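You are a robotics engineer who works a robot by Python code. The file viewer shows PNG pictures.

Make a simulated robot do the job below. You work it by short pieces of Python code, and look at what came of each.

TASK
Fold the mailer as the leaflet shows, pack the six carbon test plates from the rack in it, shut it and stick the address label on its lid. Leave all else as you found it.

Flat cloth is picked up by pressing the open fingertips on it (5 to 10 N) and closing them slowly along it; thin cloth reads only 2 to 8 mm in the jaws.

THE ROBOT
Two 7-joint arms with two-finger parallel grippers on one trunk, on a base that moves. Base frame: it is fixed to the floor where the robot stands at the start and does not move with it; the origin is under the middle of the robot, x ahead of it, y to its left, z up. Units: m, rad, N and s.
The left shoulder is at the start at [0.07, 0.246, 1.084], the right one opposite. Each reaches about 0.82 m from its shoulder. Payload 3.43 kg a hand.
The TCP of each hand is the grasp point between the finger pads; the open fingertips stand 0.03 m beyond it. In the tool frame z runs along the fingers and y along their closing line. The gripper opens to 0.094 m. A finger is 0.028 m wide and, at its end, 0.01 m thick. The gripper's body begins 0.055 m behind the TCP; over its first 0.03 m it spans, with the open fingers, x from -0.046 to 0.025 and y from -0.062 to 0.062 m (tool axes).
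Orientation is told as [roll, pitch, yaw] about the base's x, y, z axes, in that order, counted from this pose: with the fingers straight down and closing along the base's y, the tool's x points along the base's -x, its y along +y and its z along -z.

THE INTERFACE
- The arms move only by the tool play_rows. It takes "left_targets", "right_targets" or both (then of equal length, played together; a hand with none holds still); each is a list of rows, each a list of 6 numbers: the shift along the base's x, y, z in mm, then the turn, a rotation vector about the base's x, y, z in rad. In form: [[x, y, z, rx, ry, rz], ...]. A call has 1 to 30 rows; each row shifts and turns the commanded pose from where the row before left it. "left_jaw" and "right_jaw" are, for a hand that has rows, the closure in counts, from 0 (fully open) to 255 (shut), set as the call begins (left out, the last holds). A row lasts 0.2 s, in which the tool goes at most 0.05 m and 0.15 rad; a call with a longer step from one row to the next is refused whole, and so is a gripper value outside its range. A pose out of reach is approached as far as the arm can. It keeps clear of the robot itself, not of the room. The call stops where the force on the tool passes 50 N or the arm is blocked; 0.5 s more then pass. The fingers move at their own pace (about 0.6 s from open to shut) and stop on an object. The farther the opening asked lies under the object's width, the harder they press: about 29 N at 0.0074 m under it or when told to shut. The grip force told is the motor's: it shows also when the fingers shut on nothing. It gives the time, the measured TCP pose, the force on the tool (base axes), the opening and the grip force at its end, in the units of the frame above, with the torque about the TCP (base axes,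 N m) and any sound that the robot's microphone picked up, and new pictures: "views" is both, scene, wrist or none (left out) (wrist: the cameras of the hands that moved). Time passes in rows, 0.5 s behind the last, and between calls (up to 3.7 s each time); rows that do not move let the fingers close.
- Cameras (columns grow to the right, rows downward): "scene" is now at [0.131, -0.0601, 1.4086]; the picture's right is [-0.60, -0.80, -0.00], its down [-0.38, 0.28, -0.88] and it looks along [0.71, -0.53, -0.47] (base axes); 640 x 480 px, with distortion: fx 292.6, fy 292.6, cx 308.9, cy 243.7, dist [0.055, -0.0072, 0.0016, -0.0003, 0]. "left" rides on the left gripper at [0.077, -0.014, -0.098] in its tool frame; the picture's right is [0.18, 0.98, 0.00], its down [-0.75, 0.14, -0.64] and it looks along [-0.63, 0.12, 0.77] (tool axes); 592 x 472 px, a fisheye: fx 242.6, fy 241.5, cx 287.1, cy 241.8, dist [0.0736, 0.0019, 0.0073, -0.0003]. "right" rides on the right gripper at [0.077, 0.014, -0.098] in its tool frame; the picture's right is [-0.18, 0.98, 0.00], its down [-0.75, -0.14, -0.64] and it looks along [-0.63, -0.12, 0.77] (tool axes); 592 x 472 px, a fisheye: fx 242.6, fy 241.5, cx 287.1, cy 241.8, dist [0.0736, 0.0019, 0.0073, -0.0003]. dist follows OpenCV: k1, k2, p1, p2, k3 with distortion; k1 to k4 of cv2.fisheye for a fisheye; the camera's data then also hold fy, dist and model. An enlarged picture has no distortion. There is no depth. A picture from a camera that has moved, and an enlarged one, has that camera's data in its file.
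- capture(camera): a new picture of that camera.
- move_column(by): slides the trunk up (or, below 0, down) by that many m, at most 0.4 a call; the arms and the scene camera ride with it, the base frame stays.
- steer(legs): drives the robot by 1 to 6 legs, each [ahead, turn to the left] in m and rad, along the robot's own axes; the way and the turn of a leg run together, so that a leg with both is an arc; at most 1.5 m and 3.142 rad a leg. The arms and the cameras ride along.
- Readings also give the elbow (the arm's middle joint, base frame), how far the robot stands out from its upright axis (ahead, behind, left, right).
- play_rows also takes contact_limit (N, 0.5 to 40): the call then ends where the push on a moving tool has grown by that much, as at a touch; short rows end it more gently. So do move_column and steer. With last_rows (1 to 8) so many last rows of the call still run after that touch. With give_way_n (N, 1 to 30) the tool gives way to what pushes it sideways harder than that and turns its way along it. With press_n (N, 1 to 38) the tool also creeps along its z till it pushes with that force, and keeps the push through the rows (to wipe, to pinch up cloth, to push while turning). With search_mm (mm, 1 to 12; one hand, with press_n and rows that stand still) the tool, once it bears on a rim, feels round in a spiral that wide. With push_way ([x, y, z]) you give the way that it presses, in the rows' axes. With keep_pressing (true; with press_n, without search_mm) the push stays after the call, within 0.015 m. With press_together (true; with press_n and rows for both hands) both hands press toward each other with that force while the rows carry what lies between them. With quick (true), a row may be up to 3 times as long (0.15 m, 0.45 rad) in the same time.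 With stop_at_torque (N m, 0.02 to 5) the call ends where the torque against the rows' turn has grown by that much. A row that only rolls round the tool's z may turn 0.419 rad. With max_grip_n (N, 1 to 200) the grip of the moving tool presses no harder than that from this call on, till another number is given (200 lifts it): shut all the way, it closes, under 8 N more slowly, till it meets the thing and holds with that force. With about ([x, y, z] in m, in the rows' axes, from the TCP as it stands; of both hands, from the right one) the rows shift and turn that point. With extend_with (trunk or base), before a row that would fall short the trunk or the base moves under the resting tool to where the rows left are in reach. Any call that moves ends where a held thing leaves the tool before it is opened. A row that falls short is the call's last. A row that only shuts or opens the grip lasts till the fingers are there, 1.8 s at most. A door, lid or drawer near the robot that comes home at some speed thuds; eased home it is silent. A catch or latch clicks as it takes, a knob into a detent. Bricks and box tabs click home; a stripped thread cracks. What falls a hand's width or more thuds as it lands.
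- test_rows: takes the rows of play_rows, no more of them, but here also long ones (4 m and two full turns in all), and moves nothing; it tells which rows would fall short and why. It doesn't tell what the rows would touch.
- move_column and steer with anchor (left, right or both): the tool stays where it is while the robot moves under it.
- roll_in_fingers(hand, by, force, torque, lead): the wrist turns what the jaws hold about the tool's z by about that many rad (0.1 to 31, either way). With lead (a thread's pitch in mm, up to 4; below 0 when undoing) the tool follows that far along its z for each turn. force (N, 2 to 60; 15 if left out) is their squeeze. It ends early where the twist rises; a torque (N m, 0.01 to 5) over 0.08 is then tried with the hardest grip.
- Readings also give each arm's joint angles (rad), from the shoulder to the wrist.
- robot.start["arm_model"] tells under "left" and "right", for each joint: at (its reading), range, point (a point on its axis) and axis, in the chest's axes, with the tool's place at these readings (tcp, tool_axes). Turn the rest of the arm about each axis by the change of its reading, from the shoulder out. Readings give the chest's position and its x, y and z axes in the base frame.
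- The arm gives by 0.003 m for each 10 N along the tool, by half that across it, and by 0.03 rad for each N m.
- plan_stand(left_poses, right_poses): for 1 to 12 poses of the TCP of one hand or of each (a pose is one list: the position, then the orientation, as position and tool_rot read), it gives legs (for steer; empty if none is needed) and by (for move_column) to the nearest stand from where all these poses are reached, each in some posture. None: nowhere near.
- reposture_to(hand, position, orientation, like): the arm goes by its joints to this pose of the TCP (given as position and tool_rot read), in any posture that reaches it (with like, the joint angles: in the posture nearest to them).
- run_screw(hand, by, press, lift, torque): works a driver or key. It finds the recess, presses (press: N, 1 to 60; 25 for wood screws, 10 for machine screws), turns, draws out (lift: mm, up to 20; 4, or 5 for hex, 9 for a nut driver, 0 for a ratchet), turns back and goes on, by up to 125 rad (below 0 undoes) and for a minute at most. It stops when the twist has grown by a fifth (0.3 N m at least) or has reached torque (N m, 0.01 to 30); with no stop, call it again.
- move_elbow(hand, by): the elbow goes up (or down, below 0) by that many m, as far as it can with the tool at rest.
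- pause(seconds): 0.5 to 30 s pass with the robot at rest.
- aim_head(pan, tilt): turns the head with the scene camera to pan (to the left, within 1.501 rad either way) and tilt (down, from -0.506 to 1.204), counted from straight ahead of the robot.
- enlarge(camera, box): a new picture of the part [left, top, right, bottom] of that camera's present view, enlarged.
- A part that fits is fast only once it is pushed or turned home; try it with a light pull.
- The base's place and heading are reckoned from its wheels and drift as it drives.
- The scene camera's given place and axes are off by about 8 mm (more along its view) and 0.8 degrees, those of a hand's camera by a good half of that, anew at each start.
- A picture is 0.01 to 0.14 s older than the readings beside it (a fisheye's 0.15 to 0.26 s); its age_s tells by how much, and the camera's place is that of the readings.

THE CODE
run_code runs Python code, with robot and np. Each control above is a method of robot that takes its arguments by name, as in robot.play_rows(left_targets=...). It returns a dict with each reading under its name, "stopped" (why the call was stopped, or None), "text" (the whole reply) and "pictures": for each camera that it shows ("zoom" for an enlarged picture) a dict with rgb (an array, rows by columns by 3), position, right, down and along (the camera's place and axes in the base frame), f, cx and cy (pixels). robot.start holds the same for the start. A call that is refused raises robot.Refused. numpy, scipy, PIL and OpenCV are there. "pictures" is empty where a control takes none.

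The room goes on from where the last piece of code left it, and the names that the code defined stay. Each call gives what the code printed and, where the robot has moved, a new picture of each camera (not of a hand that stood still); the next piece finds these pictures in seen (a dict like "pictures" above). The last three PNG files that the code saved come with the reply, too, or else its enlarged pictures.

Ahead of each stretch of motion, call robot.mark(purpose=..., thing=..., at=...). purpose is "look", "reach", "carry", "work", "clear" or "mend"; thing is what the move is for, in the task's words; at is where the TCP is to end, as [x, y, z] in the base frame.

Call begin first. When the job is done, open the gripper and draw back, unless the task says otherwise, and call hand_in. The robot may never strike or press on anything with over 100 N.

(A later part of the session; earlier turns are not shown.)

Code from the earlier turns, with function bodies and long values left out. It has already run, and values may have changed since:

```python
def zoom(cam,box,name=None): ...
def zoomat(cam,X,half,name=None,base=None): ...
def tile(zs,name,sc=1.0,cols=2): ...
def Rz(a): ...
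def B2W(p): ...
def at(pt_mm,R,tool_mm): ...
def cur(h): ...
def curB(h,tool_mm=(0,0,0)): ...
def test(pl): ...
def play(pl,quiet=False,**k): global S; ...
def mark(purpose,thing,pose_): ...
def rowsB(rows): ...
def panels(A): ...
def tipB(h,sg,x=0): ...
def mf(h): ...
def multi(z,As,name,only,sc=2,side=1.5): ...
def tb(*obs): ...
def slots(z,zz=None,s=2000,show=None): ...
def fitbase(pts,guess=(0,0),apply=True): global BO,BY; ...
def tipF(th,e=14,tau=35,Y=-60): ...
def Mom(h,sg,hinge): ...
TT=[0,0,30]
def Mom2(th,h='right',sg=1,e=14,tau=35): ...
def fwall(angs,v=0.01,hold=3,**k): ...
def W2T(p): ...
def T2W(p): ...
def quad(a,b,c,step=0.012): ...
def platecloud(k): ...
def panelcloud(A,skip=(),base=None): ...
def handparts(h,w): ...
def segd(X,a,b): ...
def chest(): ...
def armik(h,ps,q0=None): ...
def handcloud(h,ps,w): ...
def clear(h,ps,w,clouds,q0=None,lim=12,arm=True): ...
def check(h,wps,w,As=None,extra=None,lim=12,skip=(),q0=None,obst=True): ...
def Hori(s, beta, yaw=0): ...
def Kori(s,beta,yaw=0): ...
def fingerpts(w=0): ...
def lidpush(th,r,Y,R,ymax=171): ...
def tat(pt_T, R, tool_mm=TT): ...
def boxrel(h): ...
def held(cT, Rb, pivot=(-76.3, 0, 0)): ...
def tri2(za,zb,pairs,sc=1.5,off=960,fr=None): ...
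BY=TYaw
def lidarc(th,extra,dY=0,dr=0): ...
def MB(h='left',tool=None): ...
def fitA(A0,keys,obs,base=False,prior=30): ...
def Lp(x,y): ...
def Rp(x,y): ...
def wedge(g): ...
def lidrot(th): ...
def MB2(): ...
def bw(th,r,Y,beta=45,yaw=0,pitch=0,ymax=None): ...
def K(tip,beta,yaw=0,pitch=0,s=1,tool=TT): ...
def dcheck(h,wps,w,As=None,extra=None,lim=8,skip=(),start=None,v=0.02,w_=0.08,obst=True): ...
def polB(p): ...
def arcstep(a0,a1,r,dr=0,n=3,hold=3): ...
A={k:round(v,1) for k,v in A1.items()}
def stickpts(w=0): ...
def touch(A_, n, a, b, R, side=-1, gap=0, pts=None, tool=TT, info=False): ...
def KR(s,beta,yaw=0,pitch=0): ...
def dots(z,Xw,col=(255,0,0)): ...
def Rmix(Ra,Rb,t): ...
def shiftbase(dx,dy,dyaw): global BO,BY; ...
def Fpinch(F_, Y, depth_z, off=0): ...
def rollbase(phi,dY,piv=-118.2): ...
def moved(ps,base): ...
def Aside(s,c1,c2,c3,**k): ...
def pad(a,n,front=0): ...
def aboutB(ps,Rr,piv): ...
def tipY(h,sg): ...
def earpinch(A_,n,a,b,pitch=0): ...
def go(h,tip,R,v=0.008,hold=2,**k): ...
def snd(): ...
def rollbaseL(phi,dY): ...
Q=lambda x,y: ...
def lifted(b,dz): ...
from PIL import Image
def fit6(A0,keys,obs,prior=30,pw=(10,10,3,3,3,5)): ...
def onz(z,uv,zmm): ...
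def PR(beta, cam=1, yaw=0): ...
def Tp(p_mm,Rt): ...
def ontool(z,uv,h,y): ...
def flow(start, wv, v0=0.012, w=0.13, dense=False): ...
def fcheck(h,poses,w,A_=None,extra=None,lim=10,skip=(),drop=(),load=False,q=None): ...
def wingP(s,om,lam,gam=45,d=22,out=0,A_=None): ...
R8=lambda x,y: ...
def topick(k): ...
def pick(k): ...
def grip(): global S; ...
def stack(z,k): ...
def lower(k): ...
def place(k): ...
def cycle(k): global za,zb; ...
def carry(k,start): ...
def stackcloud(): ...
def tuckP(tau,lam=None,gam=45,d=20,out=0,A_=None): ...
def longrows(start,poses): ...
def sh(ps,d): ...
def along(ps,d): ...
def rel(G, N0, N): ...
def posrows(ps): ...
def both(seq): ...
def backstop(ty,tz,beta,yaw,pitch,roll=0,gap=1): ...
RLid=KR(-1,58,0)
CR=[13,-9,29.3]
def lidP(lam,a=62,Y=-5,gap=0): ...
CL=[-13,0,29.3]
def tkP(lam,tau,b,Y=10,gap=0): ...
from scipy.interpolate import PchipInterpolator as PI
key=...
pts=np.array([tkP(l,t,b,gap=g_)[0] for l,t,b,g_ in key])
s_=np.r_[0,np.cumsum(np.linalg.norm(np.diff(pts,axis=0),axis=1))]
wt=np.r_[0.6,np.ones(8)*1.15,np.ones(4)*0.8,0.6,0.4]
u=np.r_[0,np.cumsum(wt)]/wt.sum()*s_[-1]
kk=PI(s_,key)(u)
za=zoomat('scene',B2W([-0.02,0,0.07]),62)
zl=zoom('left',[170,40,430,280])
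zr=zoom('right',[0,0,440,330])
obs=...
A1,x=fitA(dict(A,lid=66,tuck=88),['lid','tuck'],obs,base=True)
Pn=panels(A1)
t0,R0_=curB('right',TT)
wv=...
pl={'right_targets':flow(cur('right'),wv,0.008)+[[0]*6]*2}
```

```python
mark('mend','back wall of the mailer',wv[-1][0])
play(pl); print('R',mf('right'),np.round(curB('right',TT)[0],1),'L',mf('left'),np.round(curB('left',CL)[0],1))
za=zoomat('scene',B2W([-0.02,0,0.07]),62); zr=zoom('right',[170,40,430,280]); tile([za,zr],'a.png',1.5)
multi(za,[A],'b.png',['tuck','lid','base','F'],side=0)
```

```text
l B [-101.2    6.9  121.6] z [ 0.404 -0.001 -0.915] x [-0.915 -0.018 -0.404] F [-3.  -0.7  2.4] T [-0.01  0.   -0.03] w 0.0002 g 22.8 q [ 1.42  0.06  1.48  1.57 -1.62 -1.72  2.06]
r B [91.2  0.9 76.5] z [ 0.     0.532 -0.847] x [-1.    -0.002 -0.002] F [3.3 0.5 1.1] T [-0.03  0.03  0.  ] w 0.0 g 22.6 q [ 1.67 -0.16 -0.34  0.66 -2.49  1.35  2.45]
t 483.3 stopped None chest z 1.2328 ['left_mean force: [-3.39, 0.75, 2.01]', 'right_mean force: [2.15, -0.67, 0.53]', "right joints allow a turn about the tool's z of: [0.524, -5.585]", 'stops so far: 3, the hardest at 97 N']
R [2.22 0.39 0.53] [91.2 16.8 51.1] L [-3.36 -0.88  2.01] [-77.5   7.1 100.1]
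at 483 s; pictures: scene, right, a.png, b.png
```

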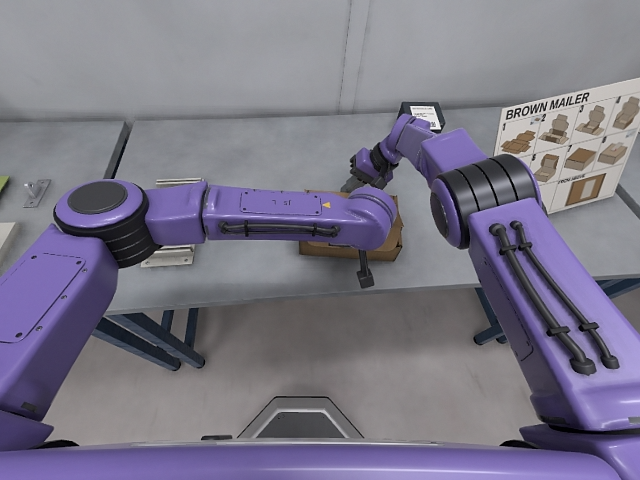

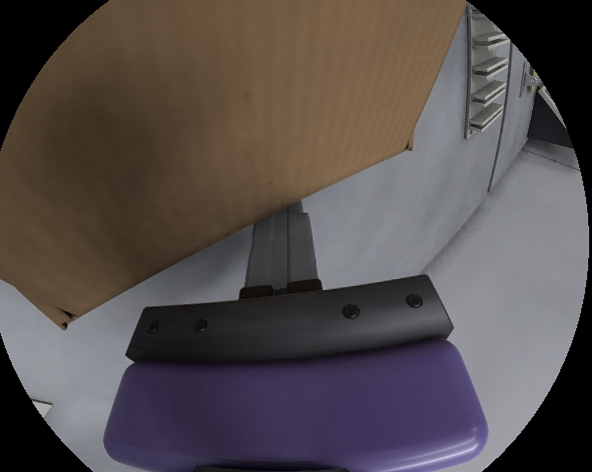

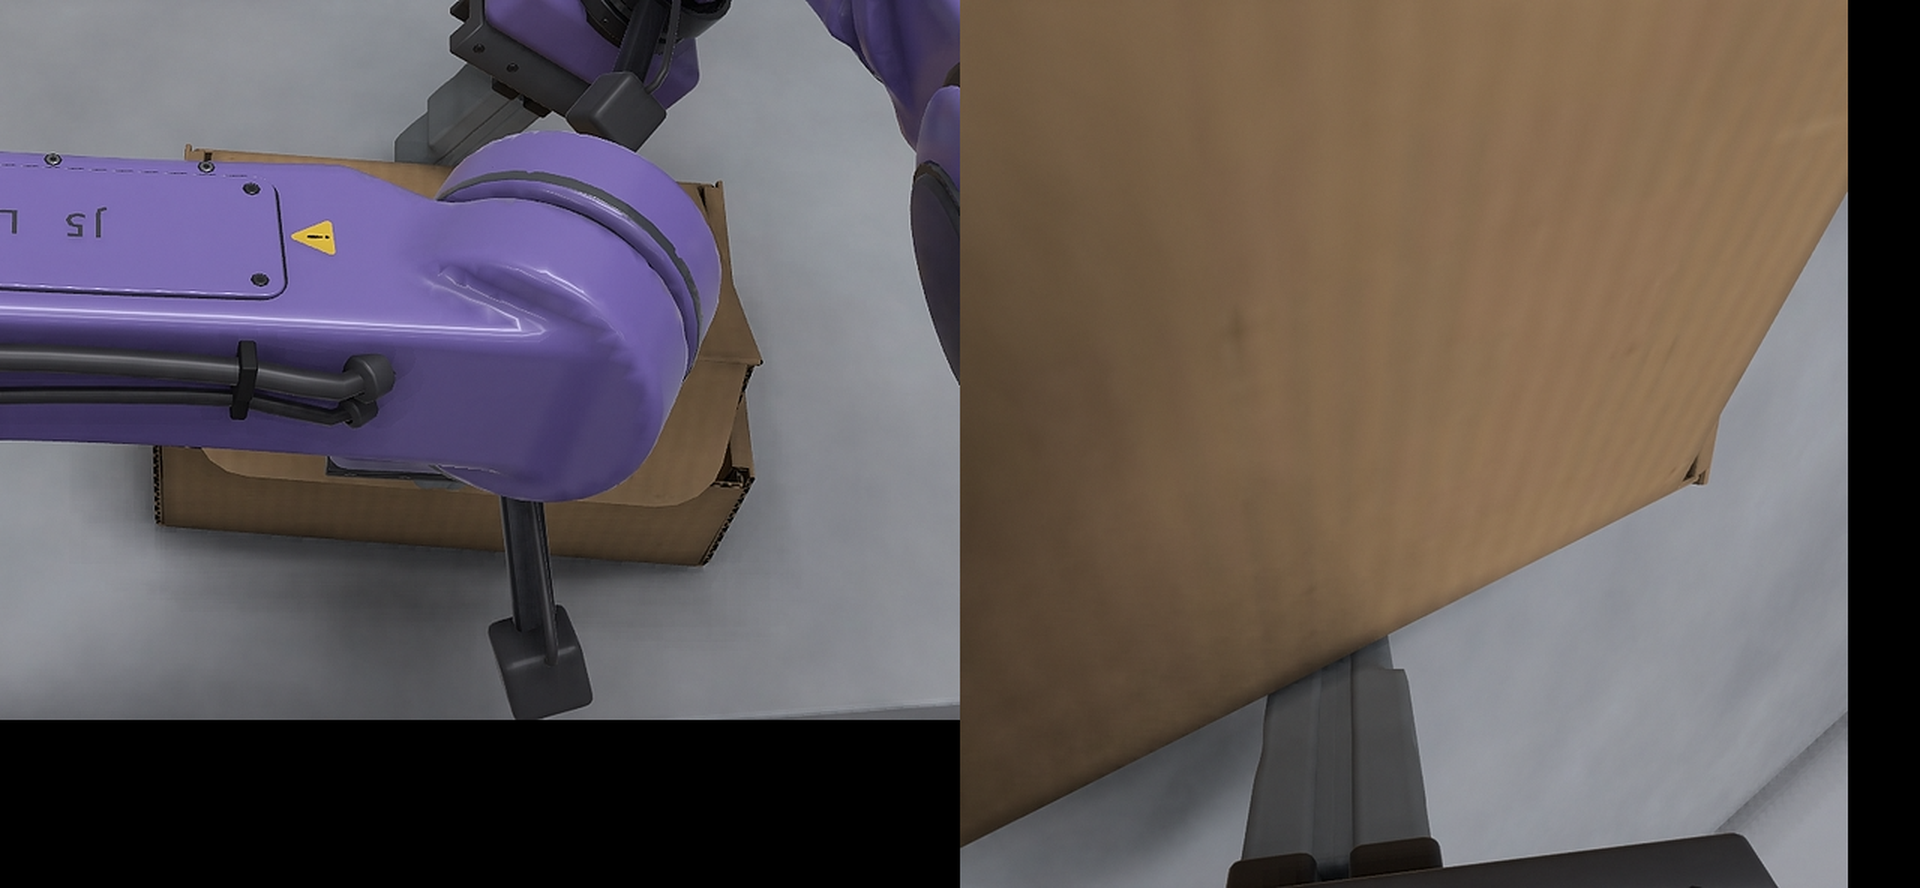

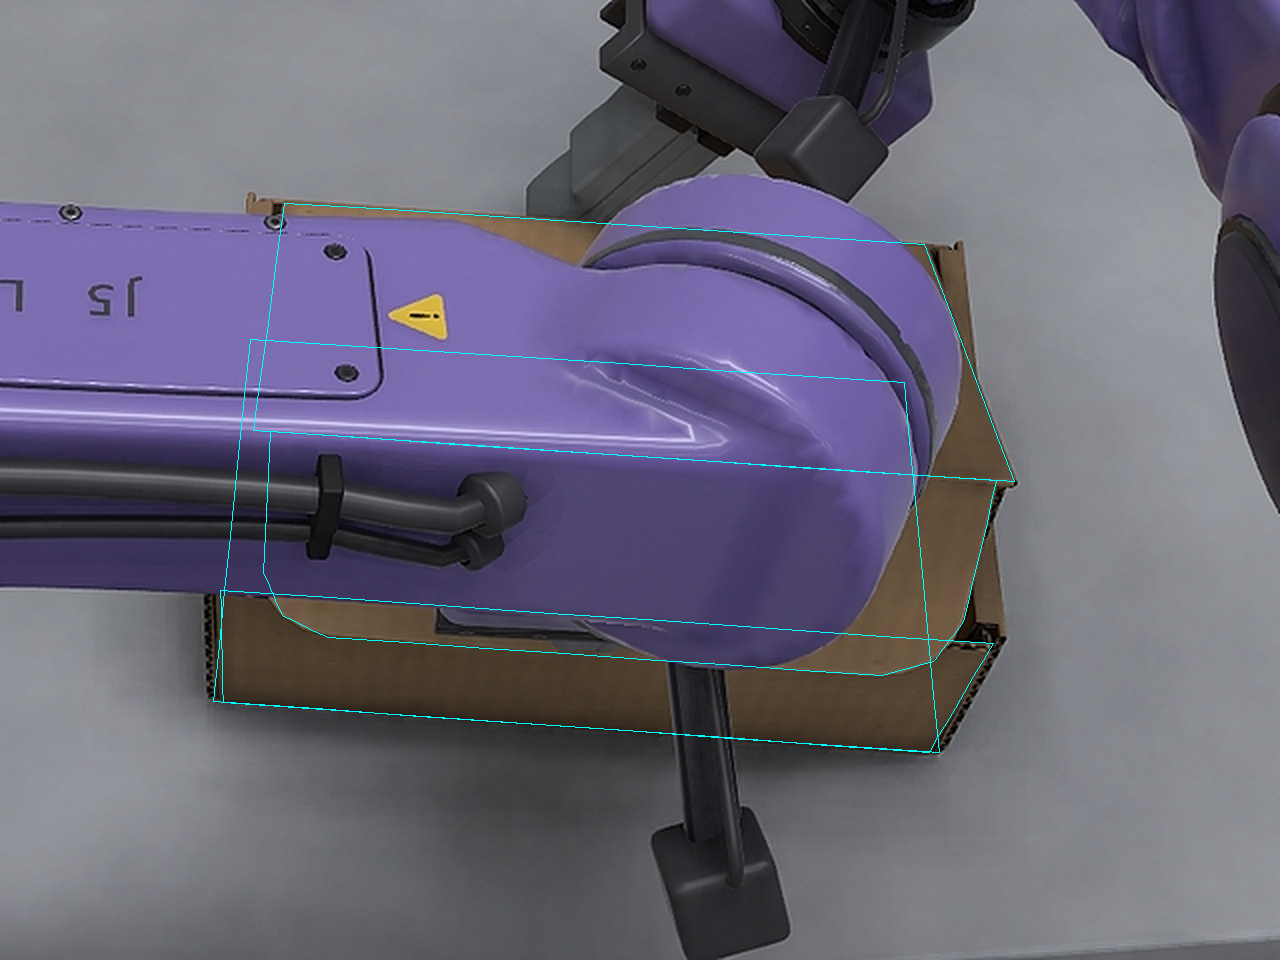

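```python
def cpt(l,t,b): return (panels(dict(A,lid=l,tuck=t))['tuck'][0]@[b,0,-1.5,1])[:3]
ks=[(68,85),(66.5,85),(64.5,85.5),(62.5,87),(61,91),(60.3,96),(60,101),(60,104.5),(60,106.5)]
pp=np.array([cpt(l,t,31) for l,t in ks]); print(np.round(pp,1))
r=rowsB(np.c_[np.diff(pp,axis=0),np.zeros((len(ks)-1,3))].tolist()+[[0]*6]*2)
mark('mend','tuck flap of the mailer',(cur('left')[0]+Rz(BY)@(pp[-1]-pp[0])/1000,None))
play({'left_targets':r}); print('R',mf('right'),np.round(curB('right',TT)[0],1),'L',mf('left'),np.round(curB('left',CL)[0],1))
za=zoomat('scene',B2W([-0.02,0,0.07]),62); zl=zoom('left',[110,50,440,290]); tile([za,zl],'a.png',1.5)
multi(za,[dict(A,lid=60,tuck=105)],'b.png',['tuck','lid','base','F'],side=0)
```

```text
[[-77.1   0.  100.2]
 [-76.3   0.  104.3]
 [-74.8   0.  109.4]
 [-72.7   0.  114.2]
 [-69.7   0.  116.9]
 [-66.8   0.  117.4]
 [-64.    0.  117. ]
 [-62.3   0.  116.4]
 [-61.2   0.  116. ]]
l B [-86.6   7.7 137. ] z [ 0.401 -0.001 -0.916] x [-0.916 -0.016 -0.401] F [-4.  -0.4  1.2] T [-0.02  0.06  0.02] w 0.0002 g 22.6 q [ 1.44  0.05  1.51  1.53 -1.58 -1.73  2.01]
r B [91.2  0.9 76.5] z [-0.002  0.529 -0.848] x [-1.    -0.003 -0.   ] F [ 3.  -0.4  0.9] T [-0.02 -0.03  0.07] w 0.0 g 22.8 q [ 1.67 -0.16 -0.34  0.66 -2.49  1.35  2.45]
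t 485.4 stopped None chest z 1.2305 ['left_mean force: [-3.28, 1.7, 1.9]', 'right_mean force: [3.14, -1.16, 1.31]', "left joints allow a turn about the tool's z of: [4.887, -0.873]", 'stops so far: 3, the hardest at 97 N']
R [3.32 0.4  1.31] [91.1 16.7 51.1] L [-3.69  0.01  1.9 ] [-62.9   7.9 115.4]
at 485 s; pictures: scene, left, a.png, b.png
```

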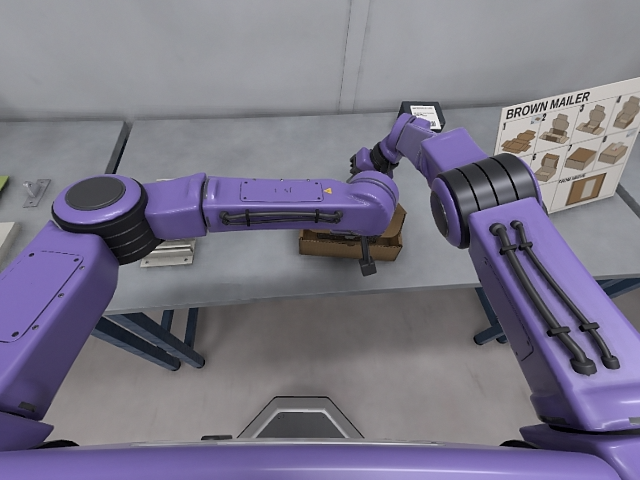

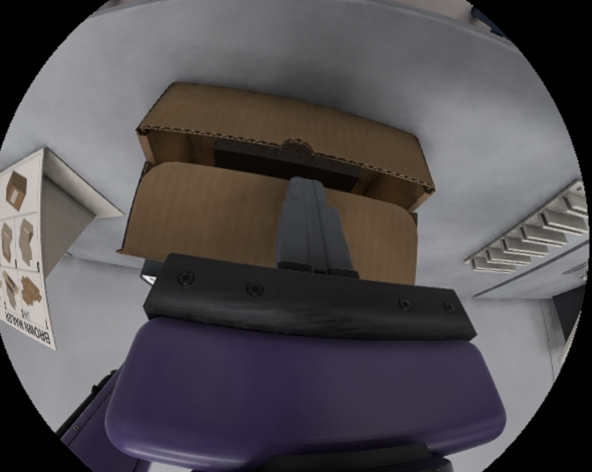

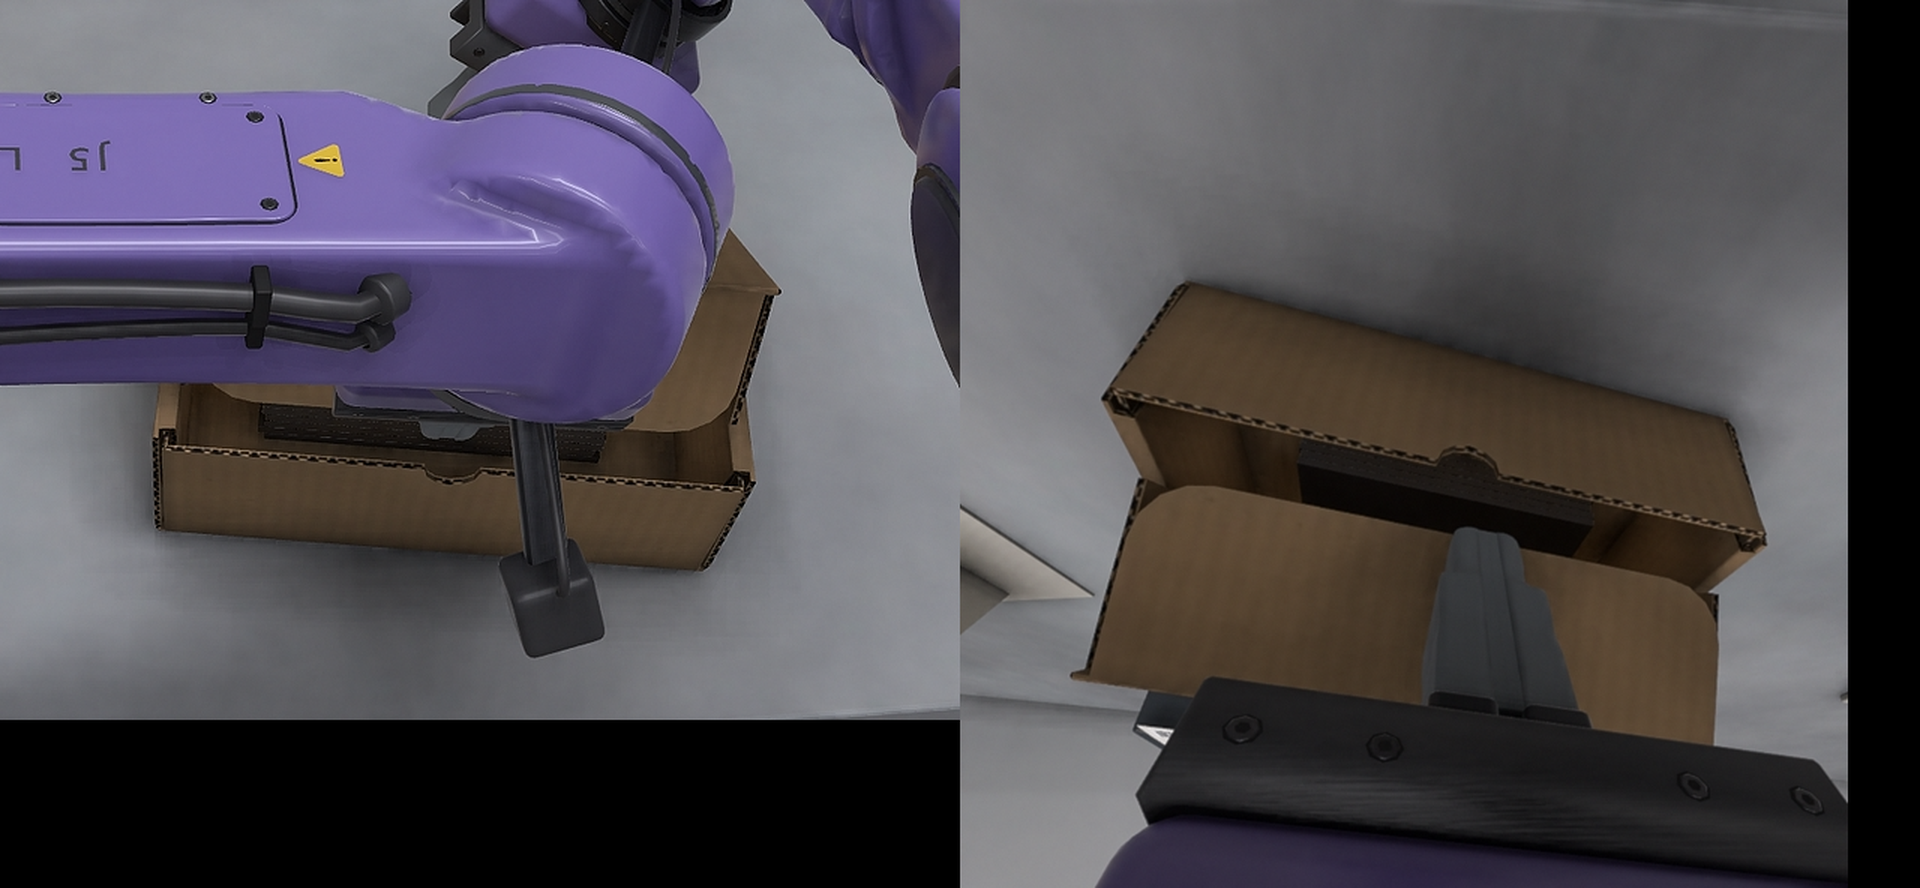

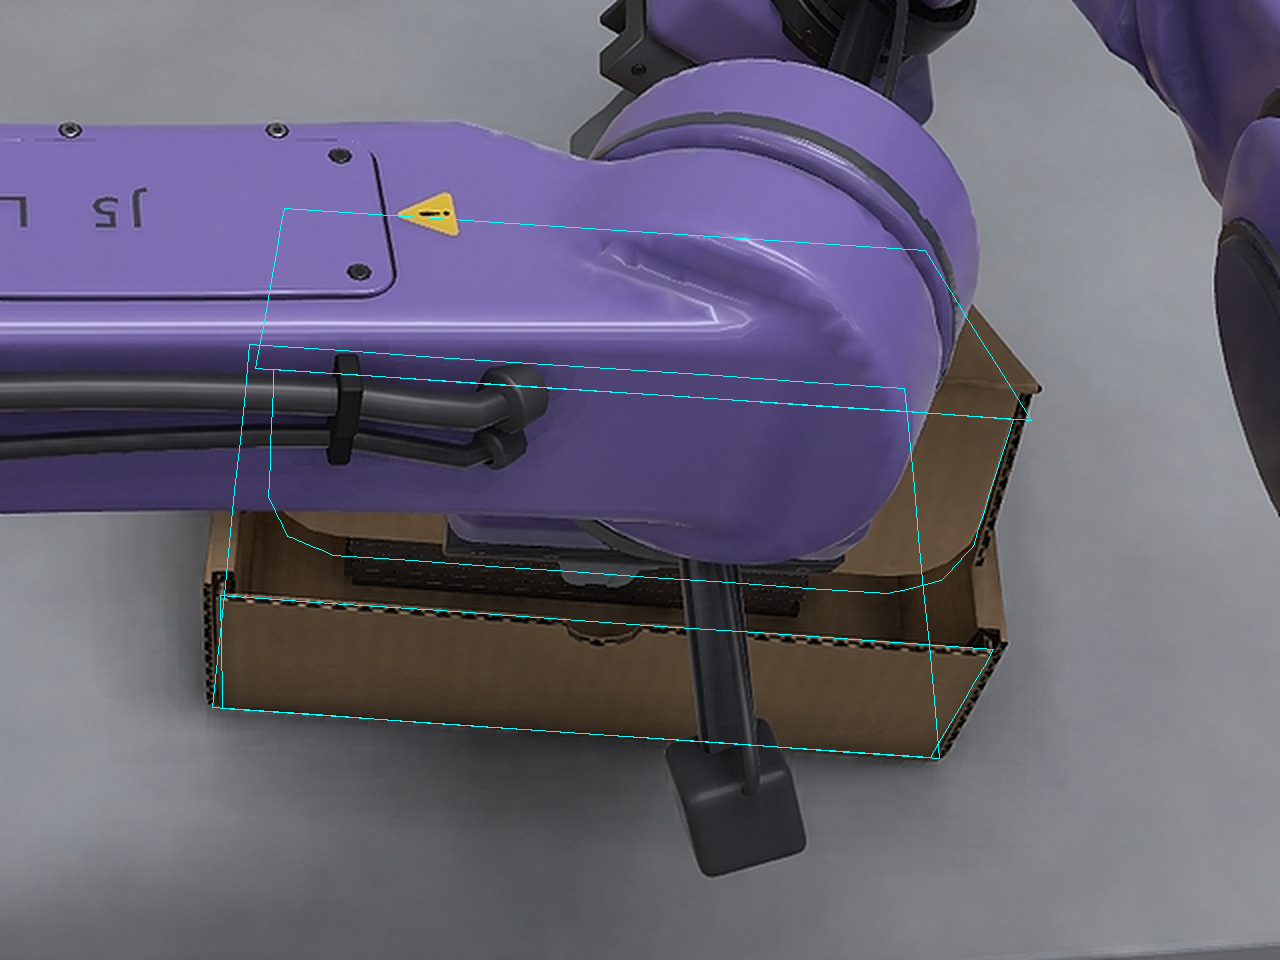

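```python
obs=[(za,Lp(779,291),'lid',(149,-107,0)),(za,Lp(159,529),'ol',(-77.3,0,0)),(za,Lp(704,570),'or',(-77.3,0,0)),(za,Lp(752,484),'or',(-77.3,-72.8,0)),(za,Lp(682,432),'tuck',(66.3,-82,0)),(za,Lp(252,402),'tuck',(66.3,82,0)),(za,Lp(734,421),'wr',(120.5,-63.5,0)),
(zl,Rp(1187,283),'or',(-77.3,0,0)),(zl,Rp(1731,421),'ol',(-77.3,0,0)),(zl,Rp(1765,543),'ol',(-77.3,72.8,0)),(zl,Rp(1104,399),'or',(-77.3,-72.8,0)),(zl,Rp(1072,676),'lid',(149,-107,0)),(zl,Rp(1213,486),'tuck',(66.3,-82,0)),(zl,Rp(1672,578),'tuck',(66.3,82,0)),(zl,Rp(1141,481),'wr',(120.5,-63.5,0)),(zl,Rp(1715,595),'wl',(120.5,63.5,0)),
(zl,Rp(1467,470),'F',(-72.6,0,0)),(za,Lp(453,468),'F',(-72.6,0,0))]
A1,x=fitA(dict(A,lid=56,tuck=101),['lid','tuck','F'],obs,base=True)
Pn=panels(A1); M=Pn['tuck'][0]; print('tuck tip',(M@[66.3,0,0,1])[:3],'crease',M[:3,3]); c=curB('left',CL)[0]-[x[-3],x[-2],0]; print('finger on tuck',(c-M[:3,3])@M[:3,:3])
for t in (96,98,100,102,104): print(t,[np.round((panels(dict(A1,lid=l,tuck=t))['tuck'][0]@[66.3,0,-1.5,1])[[0,2]],1) for l in (62,64,66,70)])
print('F inner top',(Pn['F'][0]@[-72.6,0,1.5,1])[:3])
```

```text
{'lid': 56.1, 'tuck': 103.1, 'F': 86.6, 'dx': 0.4, 'dy': 0.1, 'dyaw': -0.2} res mm [1.1 0.6 0.2 1.1 3.8 0.9 1.8 2.4 2.2 0.9 0.7 0.1 2.4 0.6 1.  2.  0.8 0.4]
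tuck tip [-70.8024   0.      92.4769] crease [-47.1124   0.     154.4   ]
finger on tuck [42.222   7.8346 -1.1662]
96 [array([-81.3,  80.4]), array([-81.6,  74.9]), array([-81.6,  69.4]), array([-81.1,  58.4])]
98 [array([-79.2,  79.5]), array([-79.4,  74.1]), array([-79.4,  68.7]), array([-78.9,  57.8])]
100 [array([-77. ,  78.7]), array([-77.2,  73.4]), array([-77.2,  68. ]), array([-76.6,  57.3])]
102 [array([-74.8,  78. ]), array([-75. ,  72.7]), array([-74.9,  67.4]), array([-74.3,  56.9])]
104 [array([-72.6,  77.3]), array([-72.7,  72.1]), array([-72.7,  66.9]), array([-72. ,  56.5])]
F inner top [-79.1176   0.      71.0608]
at 485 s; pictures: none, as the robot has not moved
```

```python
shiftbase(*x[-3:]); A.update(A1)
wv=[(at([80.5,9,78],RLid,CR),0.016),(at([62,8,98],RLid,CR),0.014),(lidP(56.5,a=48,Y=8,gap=5),0.008),(lidP(58,a=48,Y=8),0.004)]
fcheck('right',flow(cur('right'),wv,dense=True),0,A,{'L':handcloud('left',cur('left'),0)},lim=25)
d=np.array([-0.33,0,-0.944]); a=rowsB([list(d*s_)+[0,0,0] for s_ in (3,4.5,4,2)]); b=flow(cur('right'),wv,0.008); n=len(b)+3+2
pl={'left_targets':pad(a,n),'right_targets':pad(b,n,3)}; test(pl)
mark('mend','lid of the mailer',wv[-1][0])
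play(pl); print('R',mf('right'),np.round(curB('right',CR)[0],1),'L',mf('left'),np.round(curB('left',CL)[0],1))
za=zoomat('scene',B2W([-0.02,0,0.07]),62); zl=zoom('left',[110,50,440,290]); tile([za,zl],'a.png',1.5)
multi(za,[dict(A,lid=58,tuck=102)],'b.png',['tuck','lid','base','F'],side=0)
```

```text
right 7 pts noik 0 q_end [ 2.   -0.24 -0.27  1.14 -2.41  1.28  2.33] fing+/B:0@0 fing+/lid:0@0 fing-/B:0@0 fing-/lid:0@0 tip+/B:0@0 tip-/B:0@0 tip+/lid:1@0 tip-/lid:1@6 body/lid:14@0 fore/L:16@0 cam/lid:20@0 cam/L:21@6 body/B:24@0
TEST 13 rows: every row is in reach
l B [-90.7   6.9 124.1] z [ 0.403 -0.002 -0.915] x [-0.915 -0.02  -0.403] F [-3.4  0.8  1.1] T [-0.02  0.04  0.01] w 0.0002 g 22.6 q [ 1.43  0.05  1.49  1.53 -1.61 -1.71  2.02]
r B [ 50.9  -2.1 128.1] z [-0.001  0.531 -0.847] x [-1.    -0.006 -0.003] F [3.4 0.  3.8] T [ 0.02 -0.07 -0.03] w 0.0 g 22.7 q [ 1.99 -0.25 -0.3   1.14 -2.4   1.29  2.31]
t 488.1 stopped None chest z 1.2305 ['left_mean force: [-2.67, 1.29, 0.63]', 'right_mean force: [1.81, -1.12, 1.7]', "left joints allow a turn about the tool's z of: [4.887, -1.222]", "right joints allow a turn about the tool's z of: [0.698, -5.585]", 'stops so far: 3, the hardest at 97 N']
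R [ 2.12 -0.16  1.7 ] [38.   5.8 98.5] L [-2.96 -0.08  0.63] [-67.    7.1 102.5]
at 488 s; pictures: scene, right, left, a.png, b.png
```

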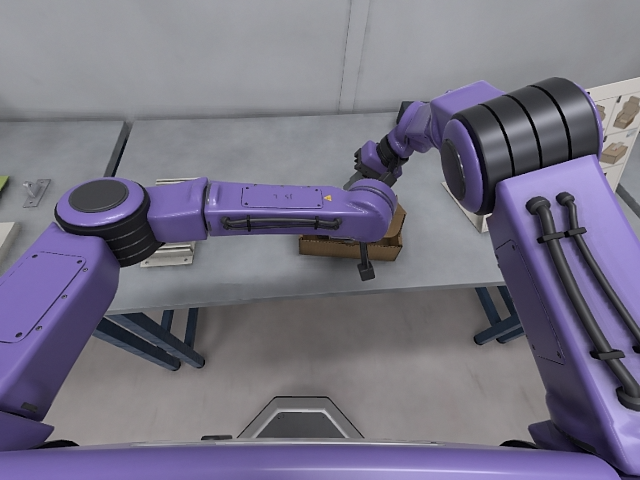

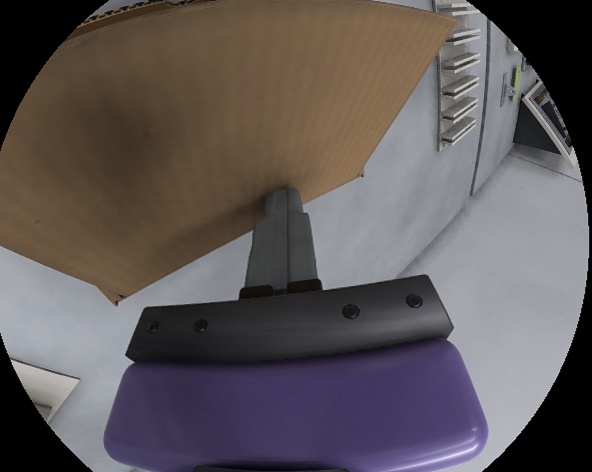

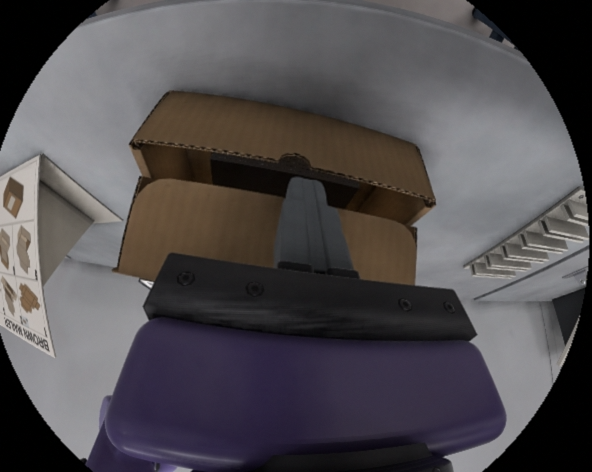

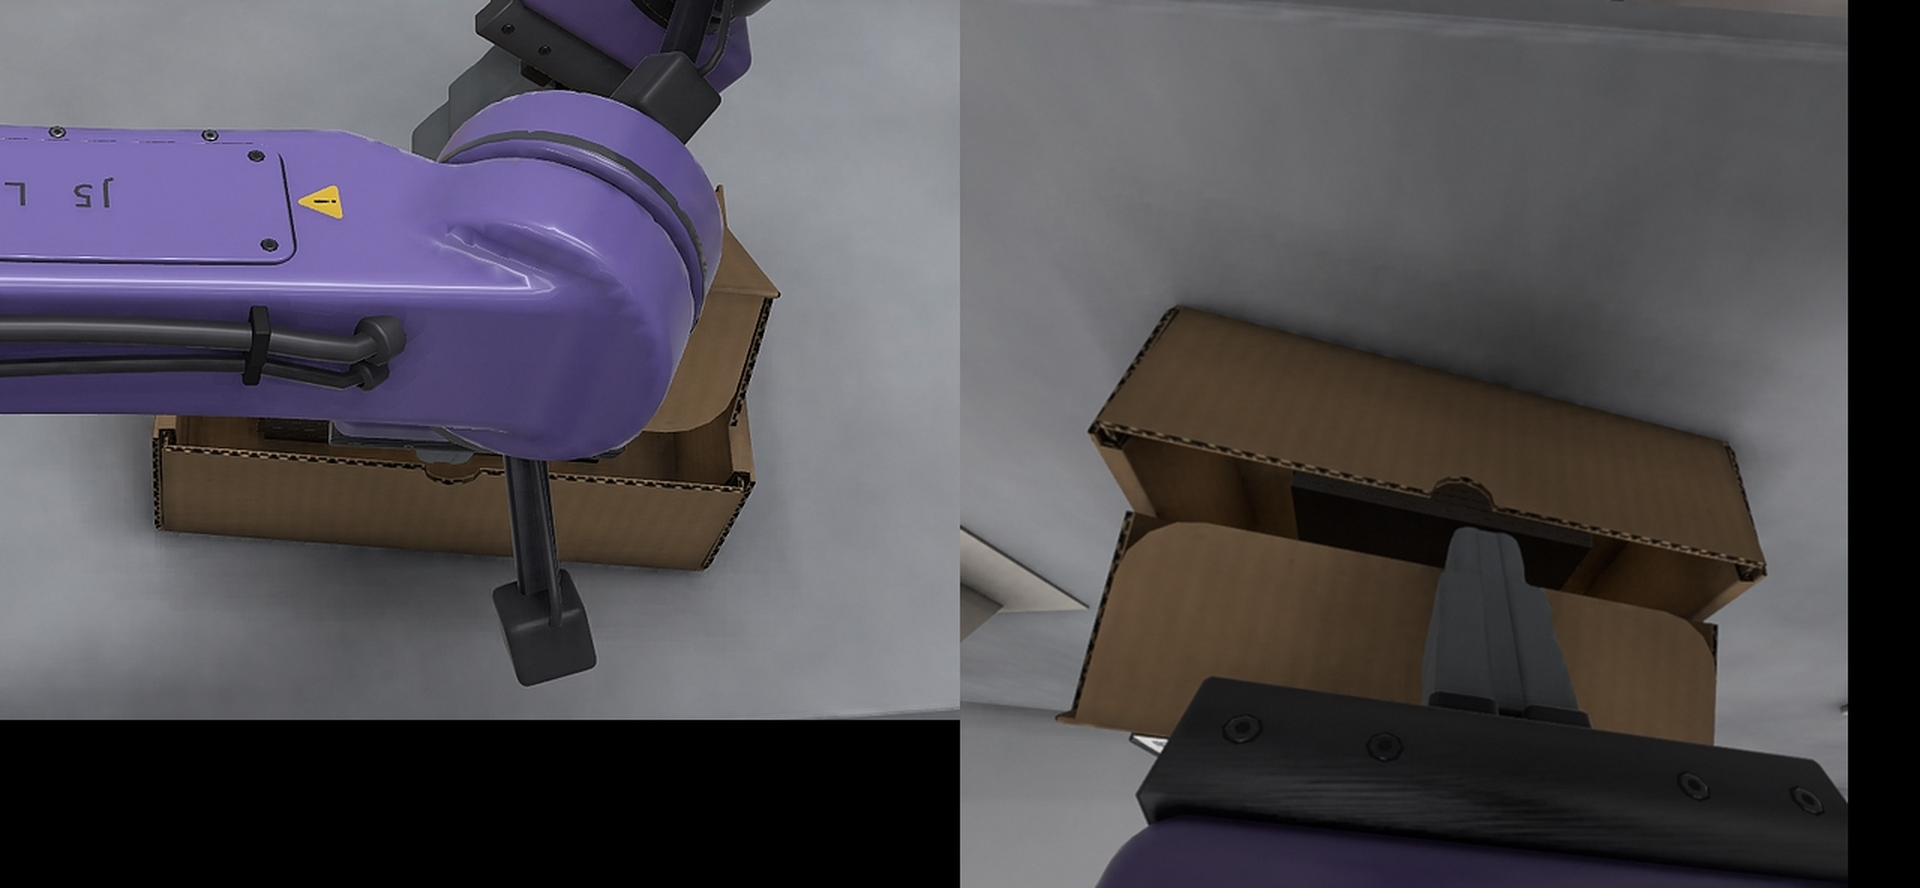

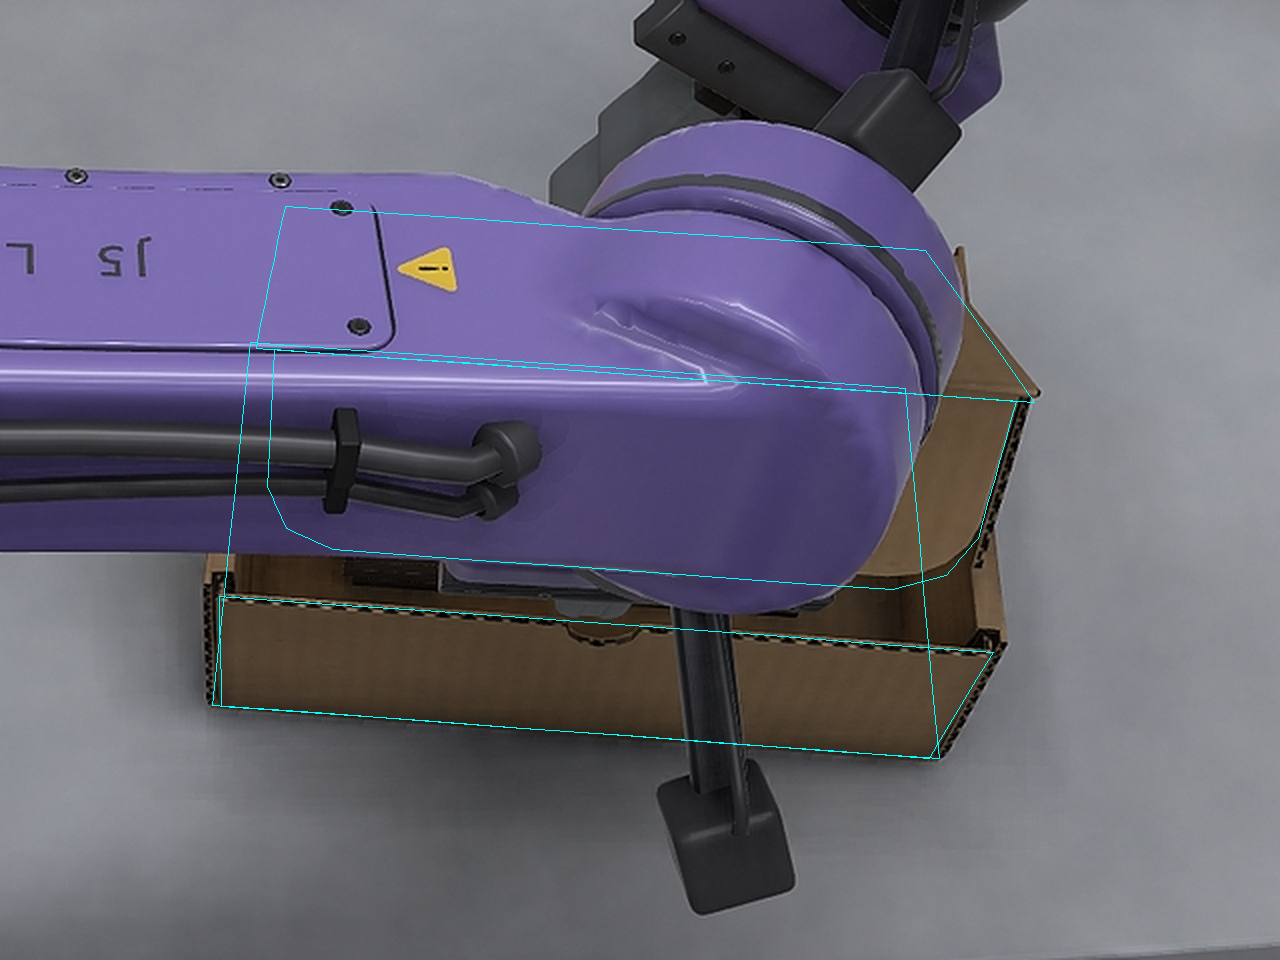

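```python
ls=[58,59.2,61.2,63.5,66,68.5,71,73,74]
b=posrows([lidP(l,a=48,Y=8) for l in ls])
zs_=np.array([102.5,102.3,101.5,100,98,96,94,92.6,92]); xs=76.4-np.sqrt(146.3**2-(zs_-71.1)**2); xs[0]=-67.0
a=rowsB(np.c_[np.diff(xs),np.zeros(8),np.diff(zs_),np.zeros((8,3))])
mark('work','lid of the mailer',lidP(74,a=48,Y=8))
play({'left_targets':a+[[0]*6]*2,'right_targets':b+[[0]*6]*2},contact_limit=22); print('R',mf('right'),np.round(curB('right',CR)[0],1),'L',mf('left'),np.round(curB('left',CL)[0],1),snd())
za=zoomat('scene',B2W([-0.02,0,0.07]),62); zl=zoom('left',[110,50,440,290]); tile([za,zl],'a.png',1.5)
multi(za,[dict(A,lid=70,tuck=103)],'b.png',['tuck','lid','base','F'],side=0)
```

```text
l B [-92.9   6.5 113.9] z [ 0.403 -0.002 -0.915] x [-0.915 -0.02  -0.403] F [-3.8 -0.4  0.6] T [-0.    0.09 -0.03] w 0.0002 g 22.7 q [ 1.39  0.05  1.48  1.53 -1.64 -1.7   2.02]
r B [ 44.9  -1.9 118.2] z [-0.001  0.531 -0.847] x [-1.    -0.004 -0.001] F [ 3.  -0.9  6.6] T [ 0.01  0.02 -0.01] w 0.0 g 22.6 q [ 1.98 -0.25 -0.29  1.15 -2.37  1.27  2.3 ]
t 490.3 stopped None chest z 1.2337 ['left_mean force: [-3.23, 2.07, 0.61]', 'right_mean force: [1.45, -2.51, 6.07]', "left joints allow a turn about the tool's z of: [4.887, -1.222]", "right joints allow a turn about the tool's z of: [0.698, -5.585]", 'stops so far: 3, the hardest at 97 N']
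R [ 2.44 -1.56  6.07] [31.9  5.9 88.6] L [-3.82  0.35  0.61] [-69.2   6.7  92.3] []
at 490 s; pictures: scene, right, left, a.png, b.png
```

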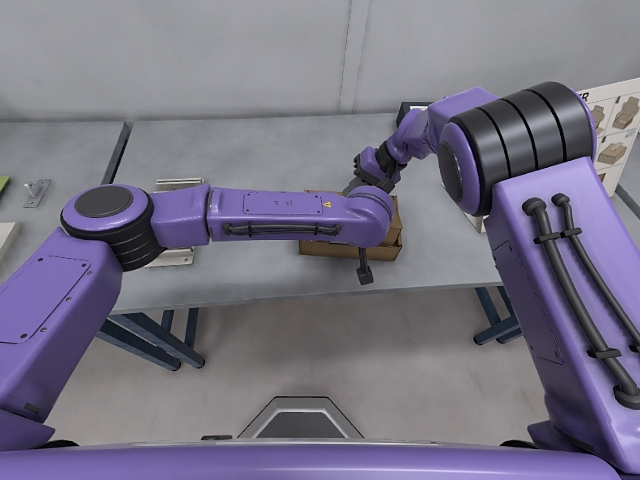

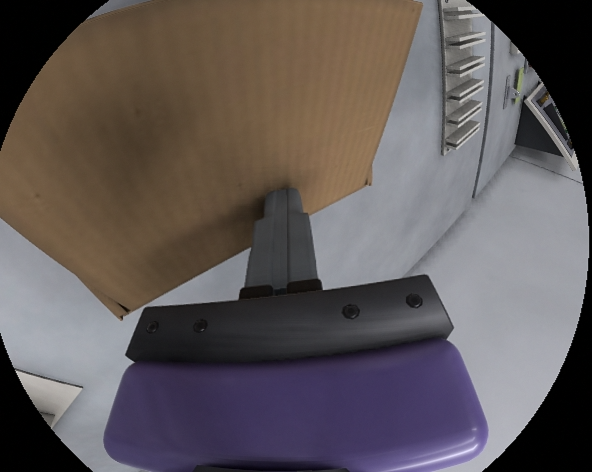

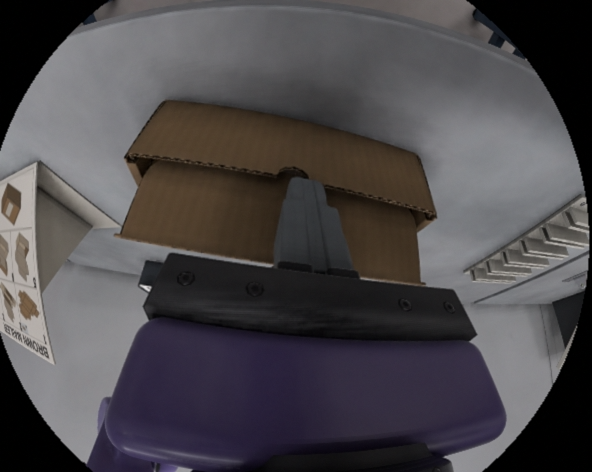

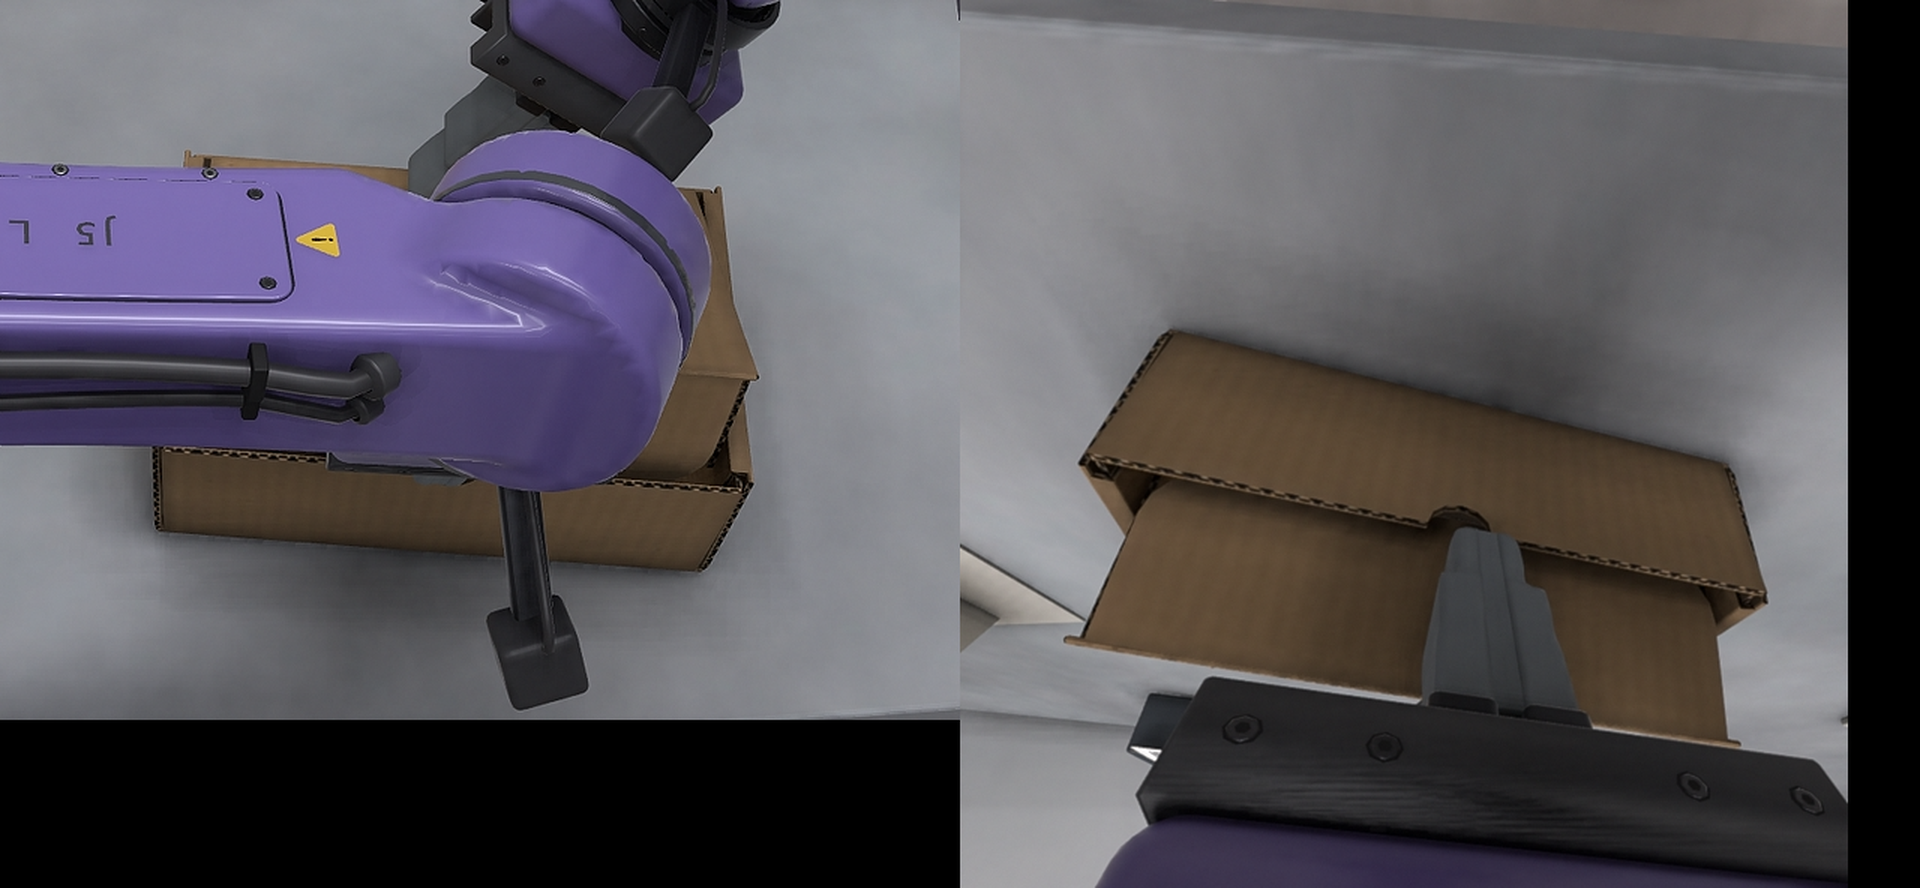

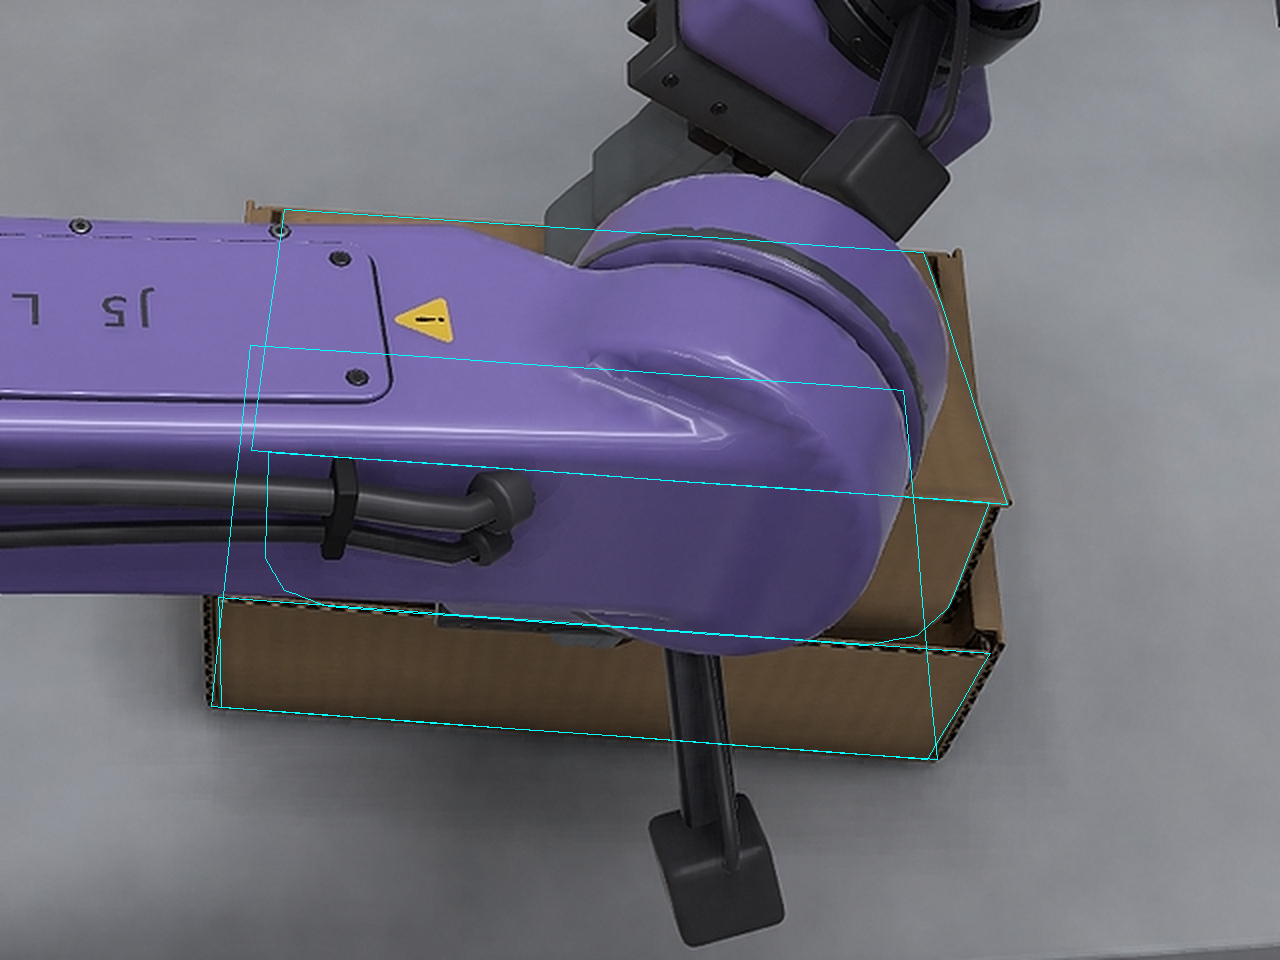

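```python
RLs=KR(1,66,0,-4); tl,Rl=curB('left',TT)
wvL=[(at(tl+[-12,3,6],Rl,TT),0.014),(at([-96,50,128],Rmix(Rl,RLs,0.3),TT),0.032),(at([-45,135,150],RLs,TT),0.012)]
fcheck('left',flow(cur('left'),wvL,dense=True),0,dict(A,lid=70,tuck=100),{'R':handcloud('right',cur('right'),0)},lim=25)
a=flow(cur('left'),wvL,0.005); print(len(a))
ks=[(74,48),(75,48),(77,49),(79,52),(81,57),(83,64),(84.8,72),(86.5,81),(88,90),(89.3,98),(90.5,105),(91.5,110),(92.3,112),(93,112),(93.6,112),(94,112)]
b=posrows([lidP(l,a=a_,Y=8) for l,a_ in ks]); n=len(b)+3
print(robot.test_rows(left_targets=pad(a,n),right_targets=pad(b,n))['text'])
check('right',[lidP(92,a=112,Y=8)],0,dict(A,lid=90,tuck=88),extra={'L':handcloud('left',wvL[-1][0],0)},lim=30)
```

```text
left 15 pts noik 0 q_end [ 1.3   0.54  1.83  1.56 -1.13 -1.57  1.34] tip+/tuck:1@0 tip-/tuck:1@0 fing+/tuck:8@0 fing-/tuck:8@0 tip+/F:14@0 tip-/F:14@0 fing-/lid:15@0 fing+/lid:16@0 tip-/lid:18@0 tip+/lid:19@0 tip+/wl:25@10
10
every row is in reach
0 ok [ 2.12 -0.29 -0.2   1.52 -2.22  1.1   2.14] tip-/lid:-1 tip+/lid:3 fing-/lid:8 fing+/lid:16
at 490 s; pictures: scene
```

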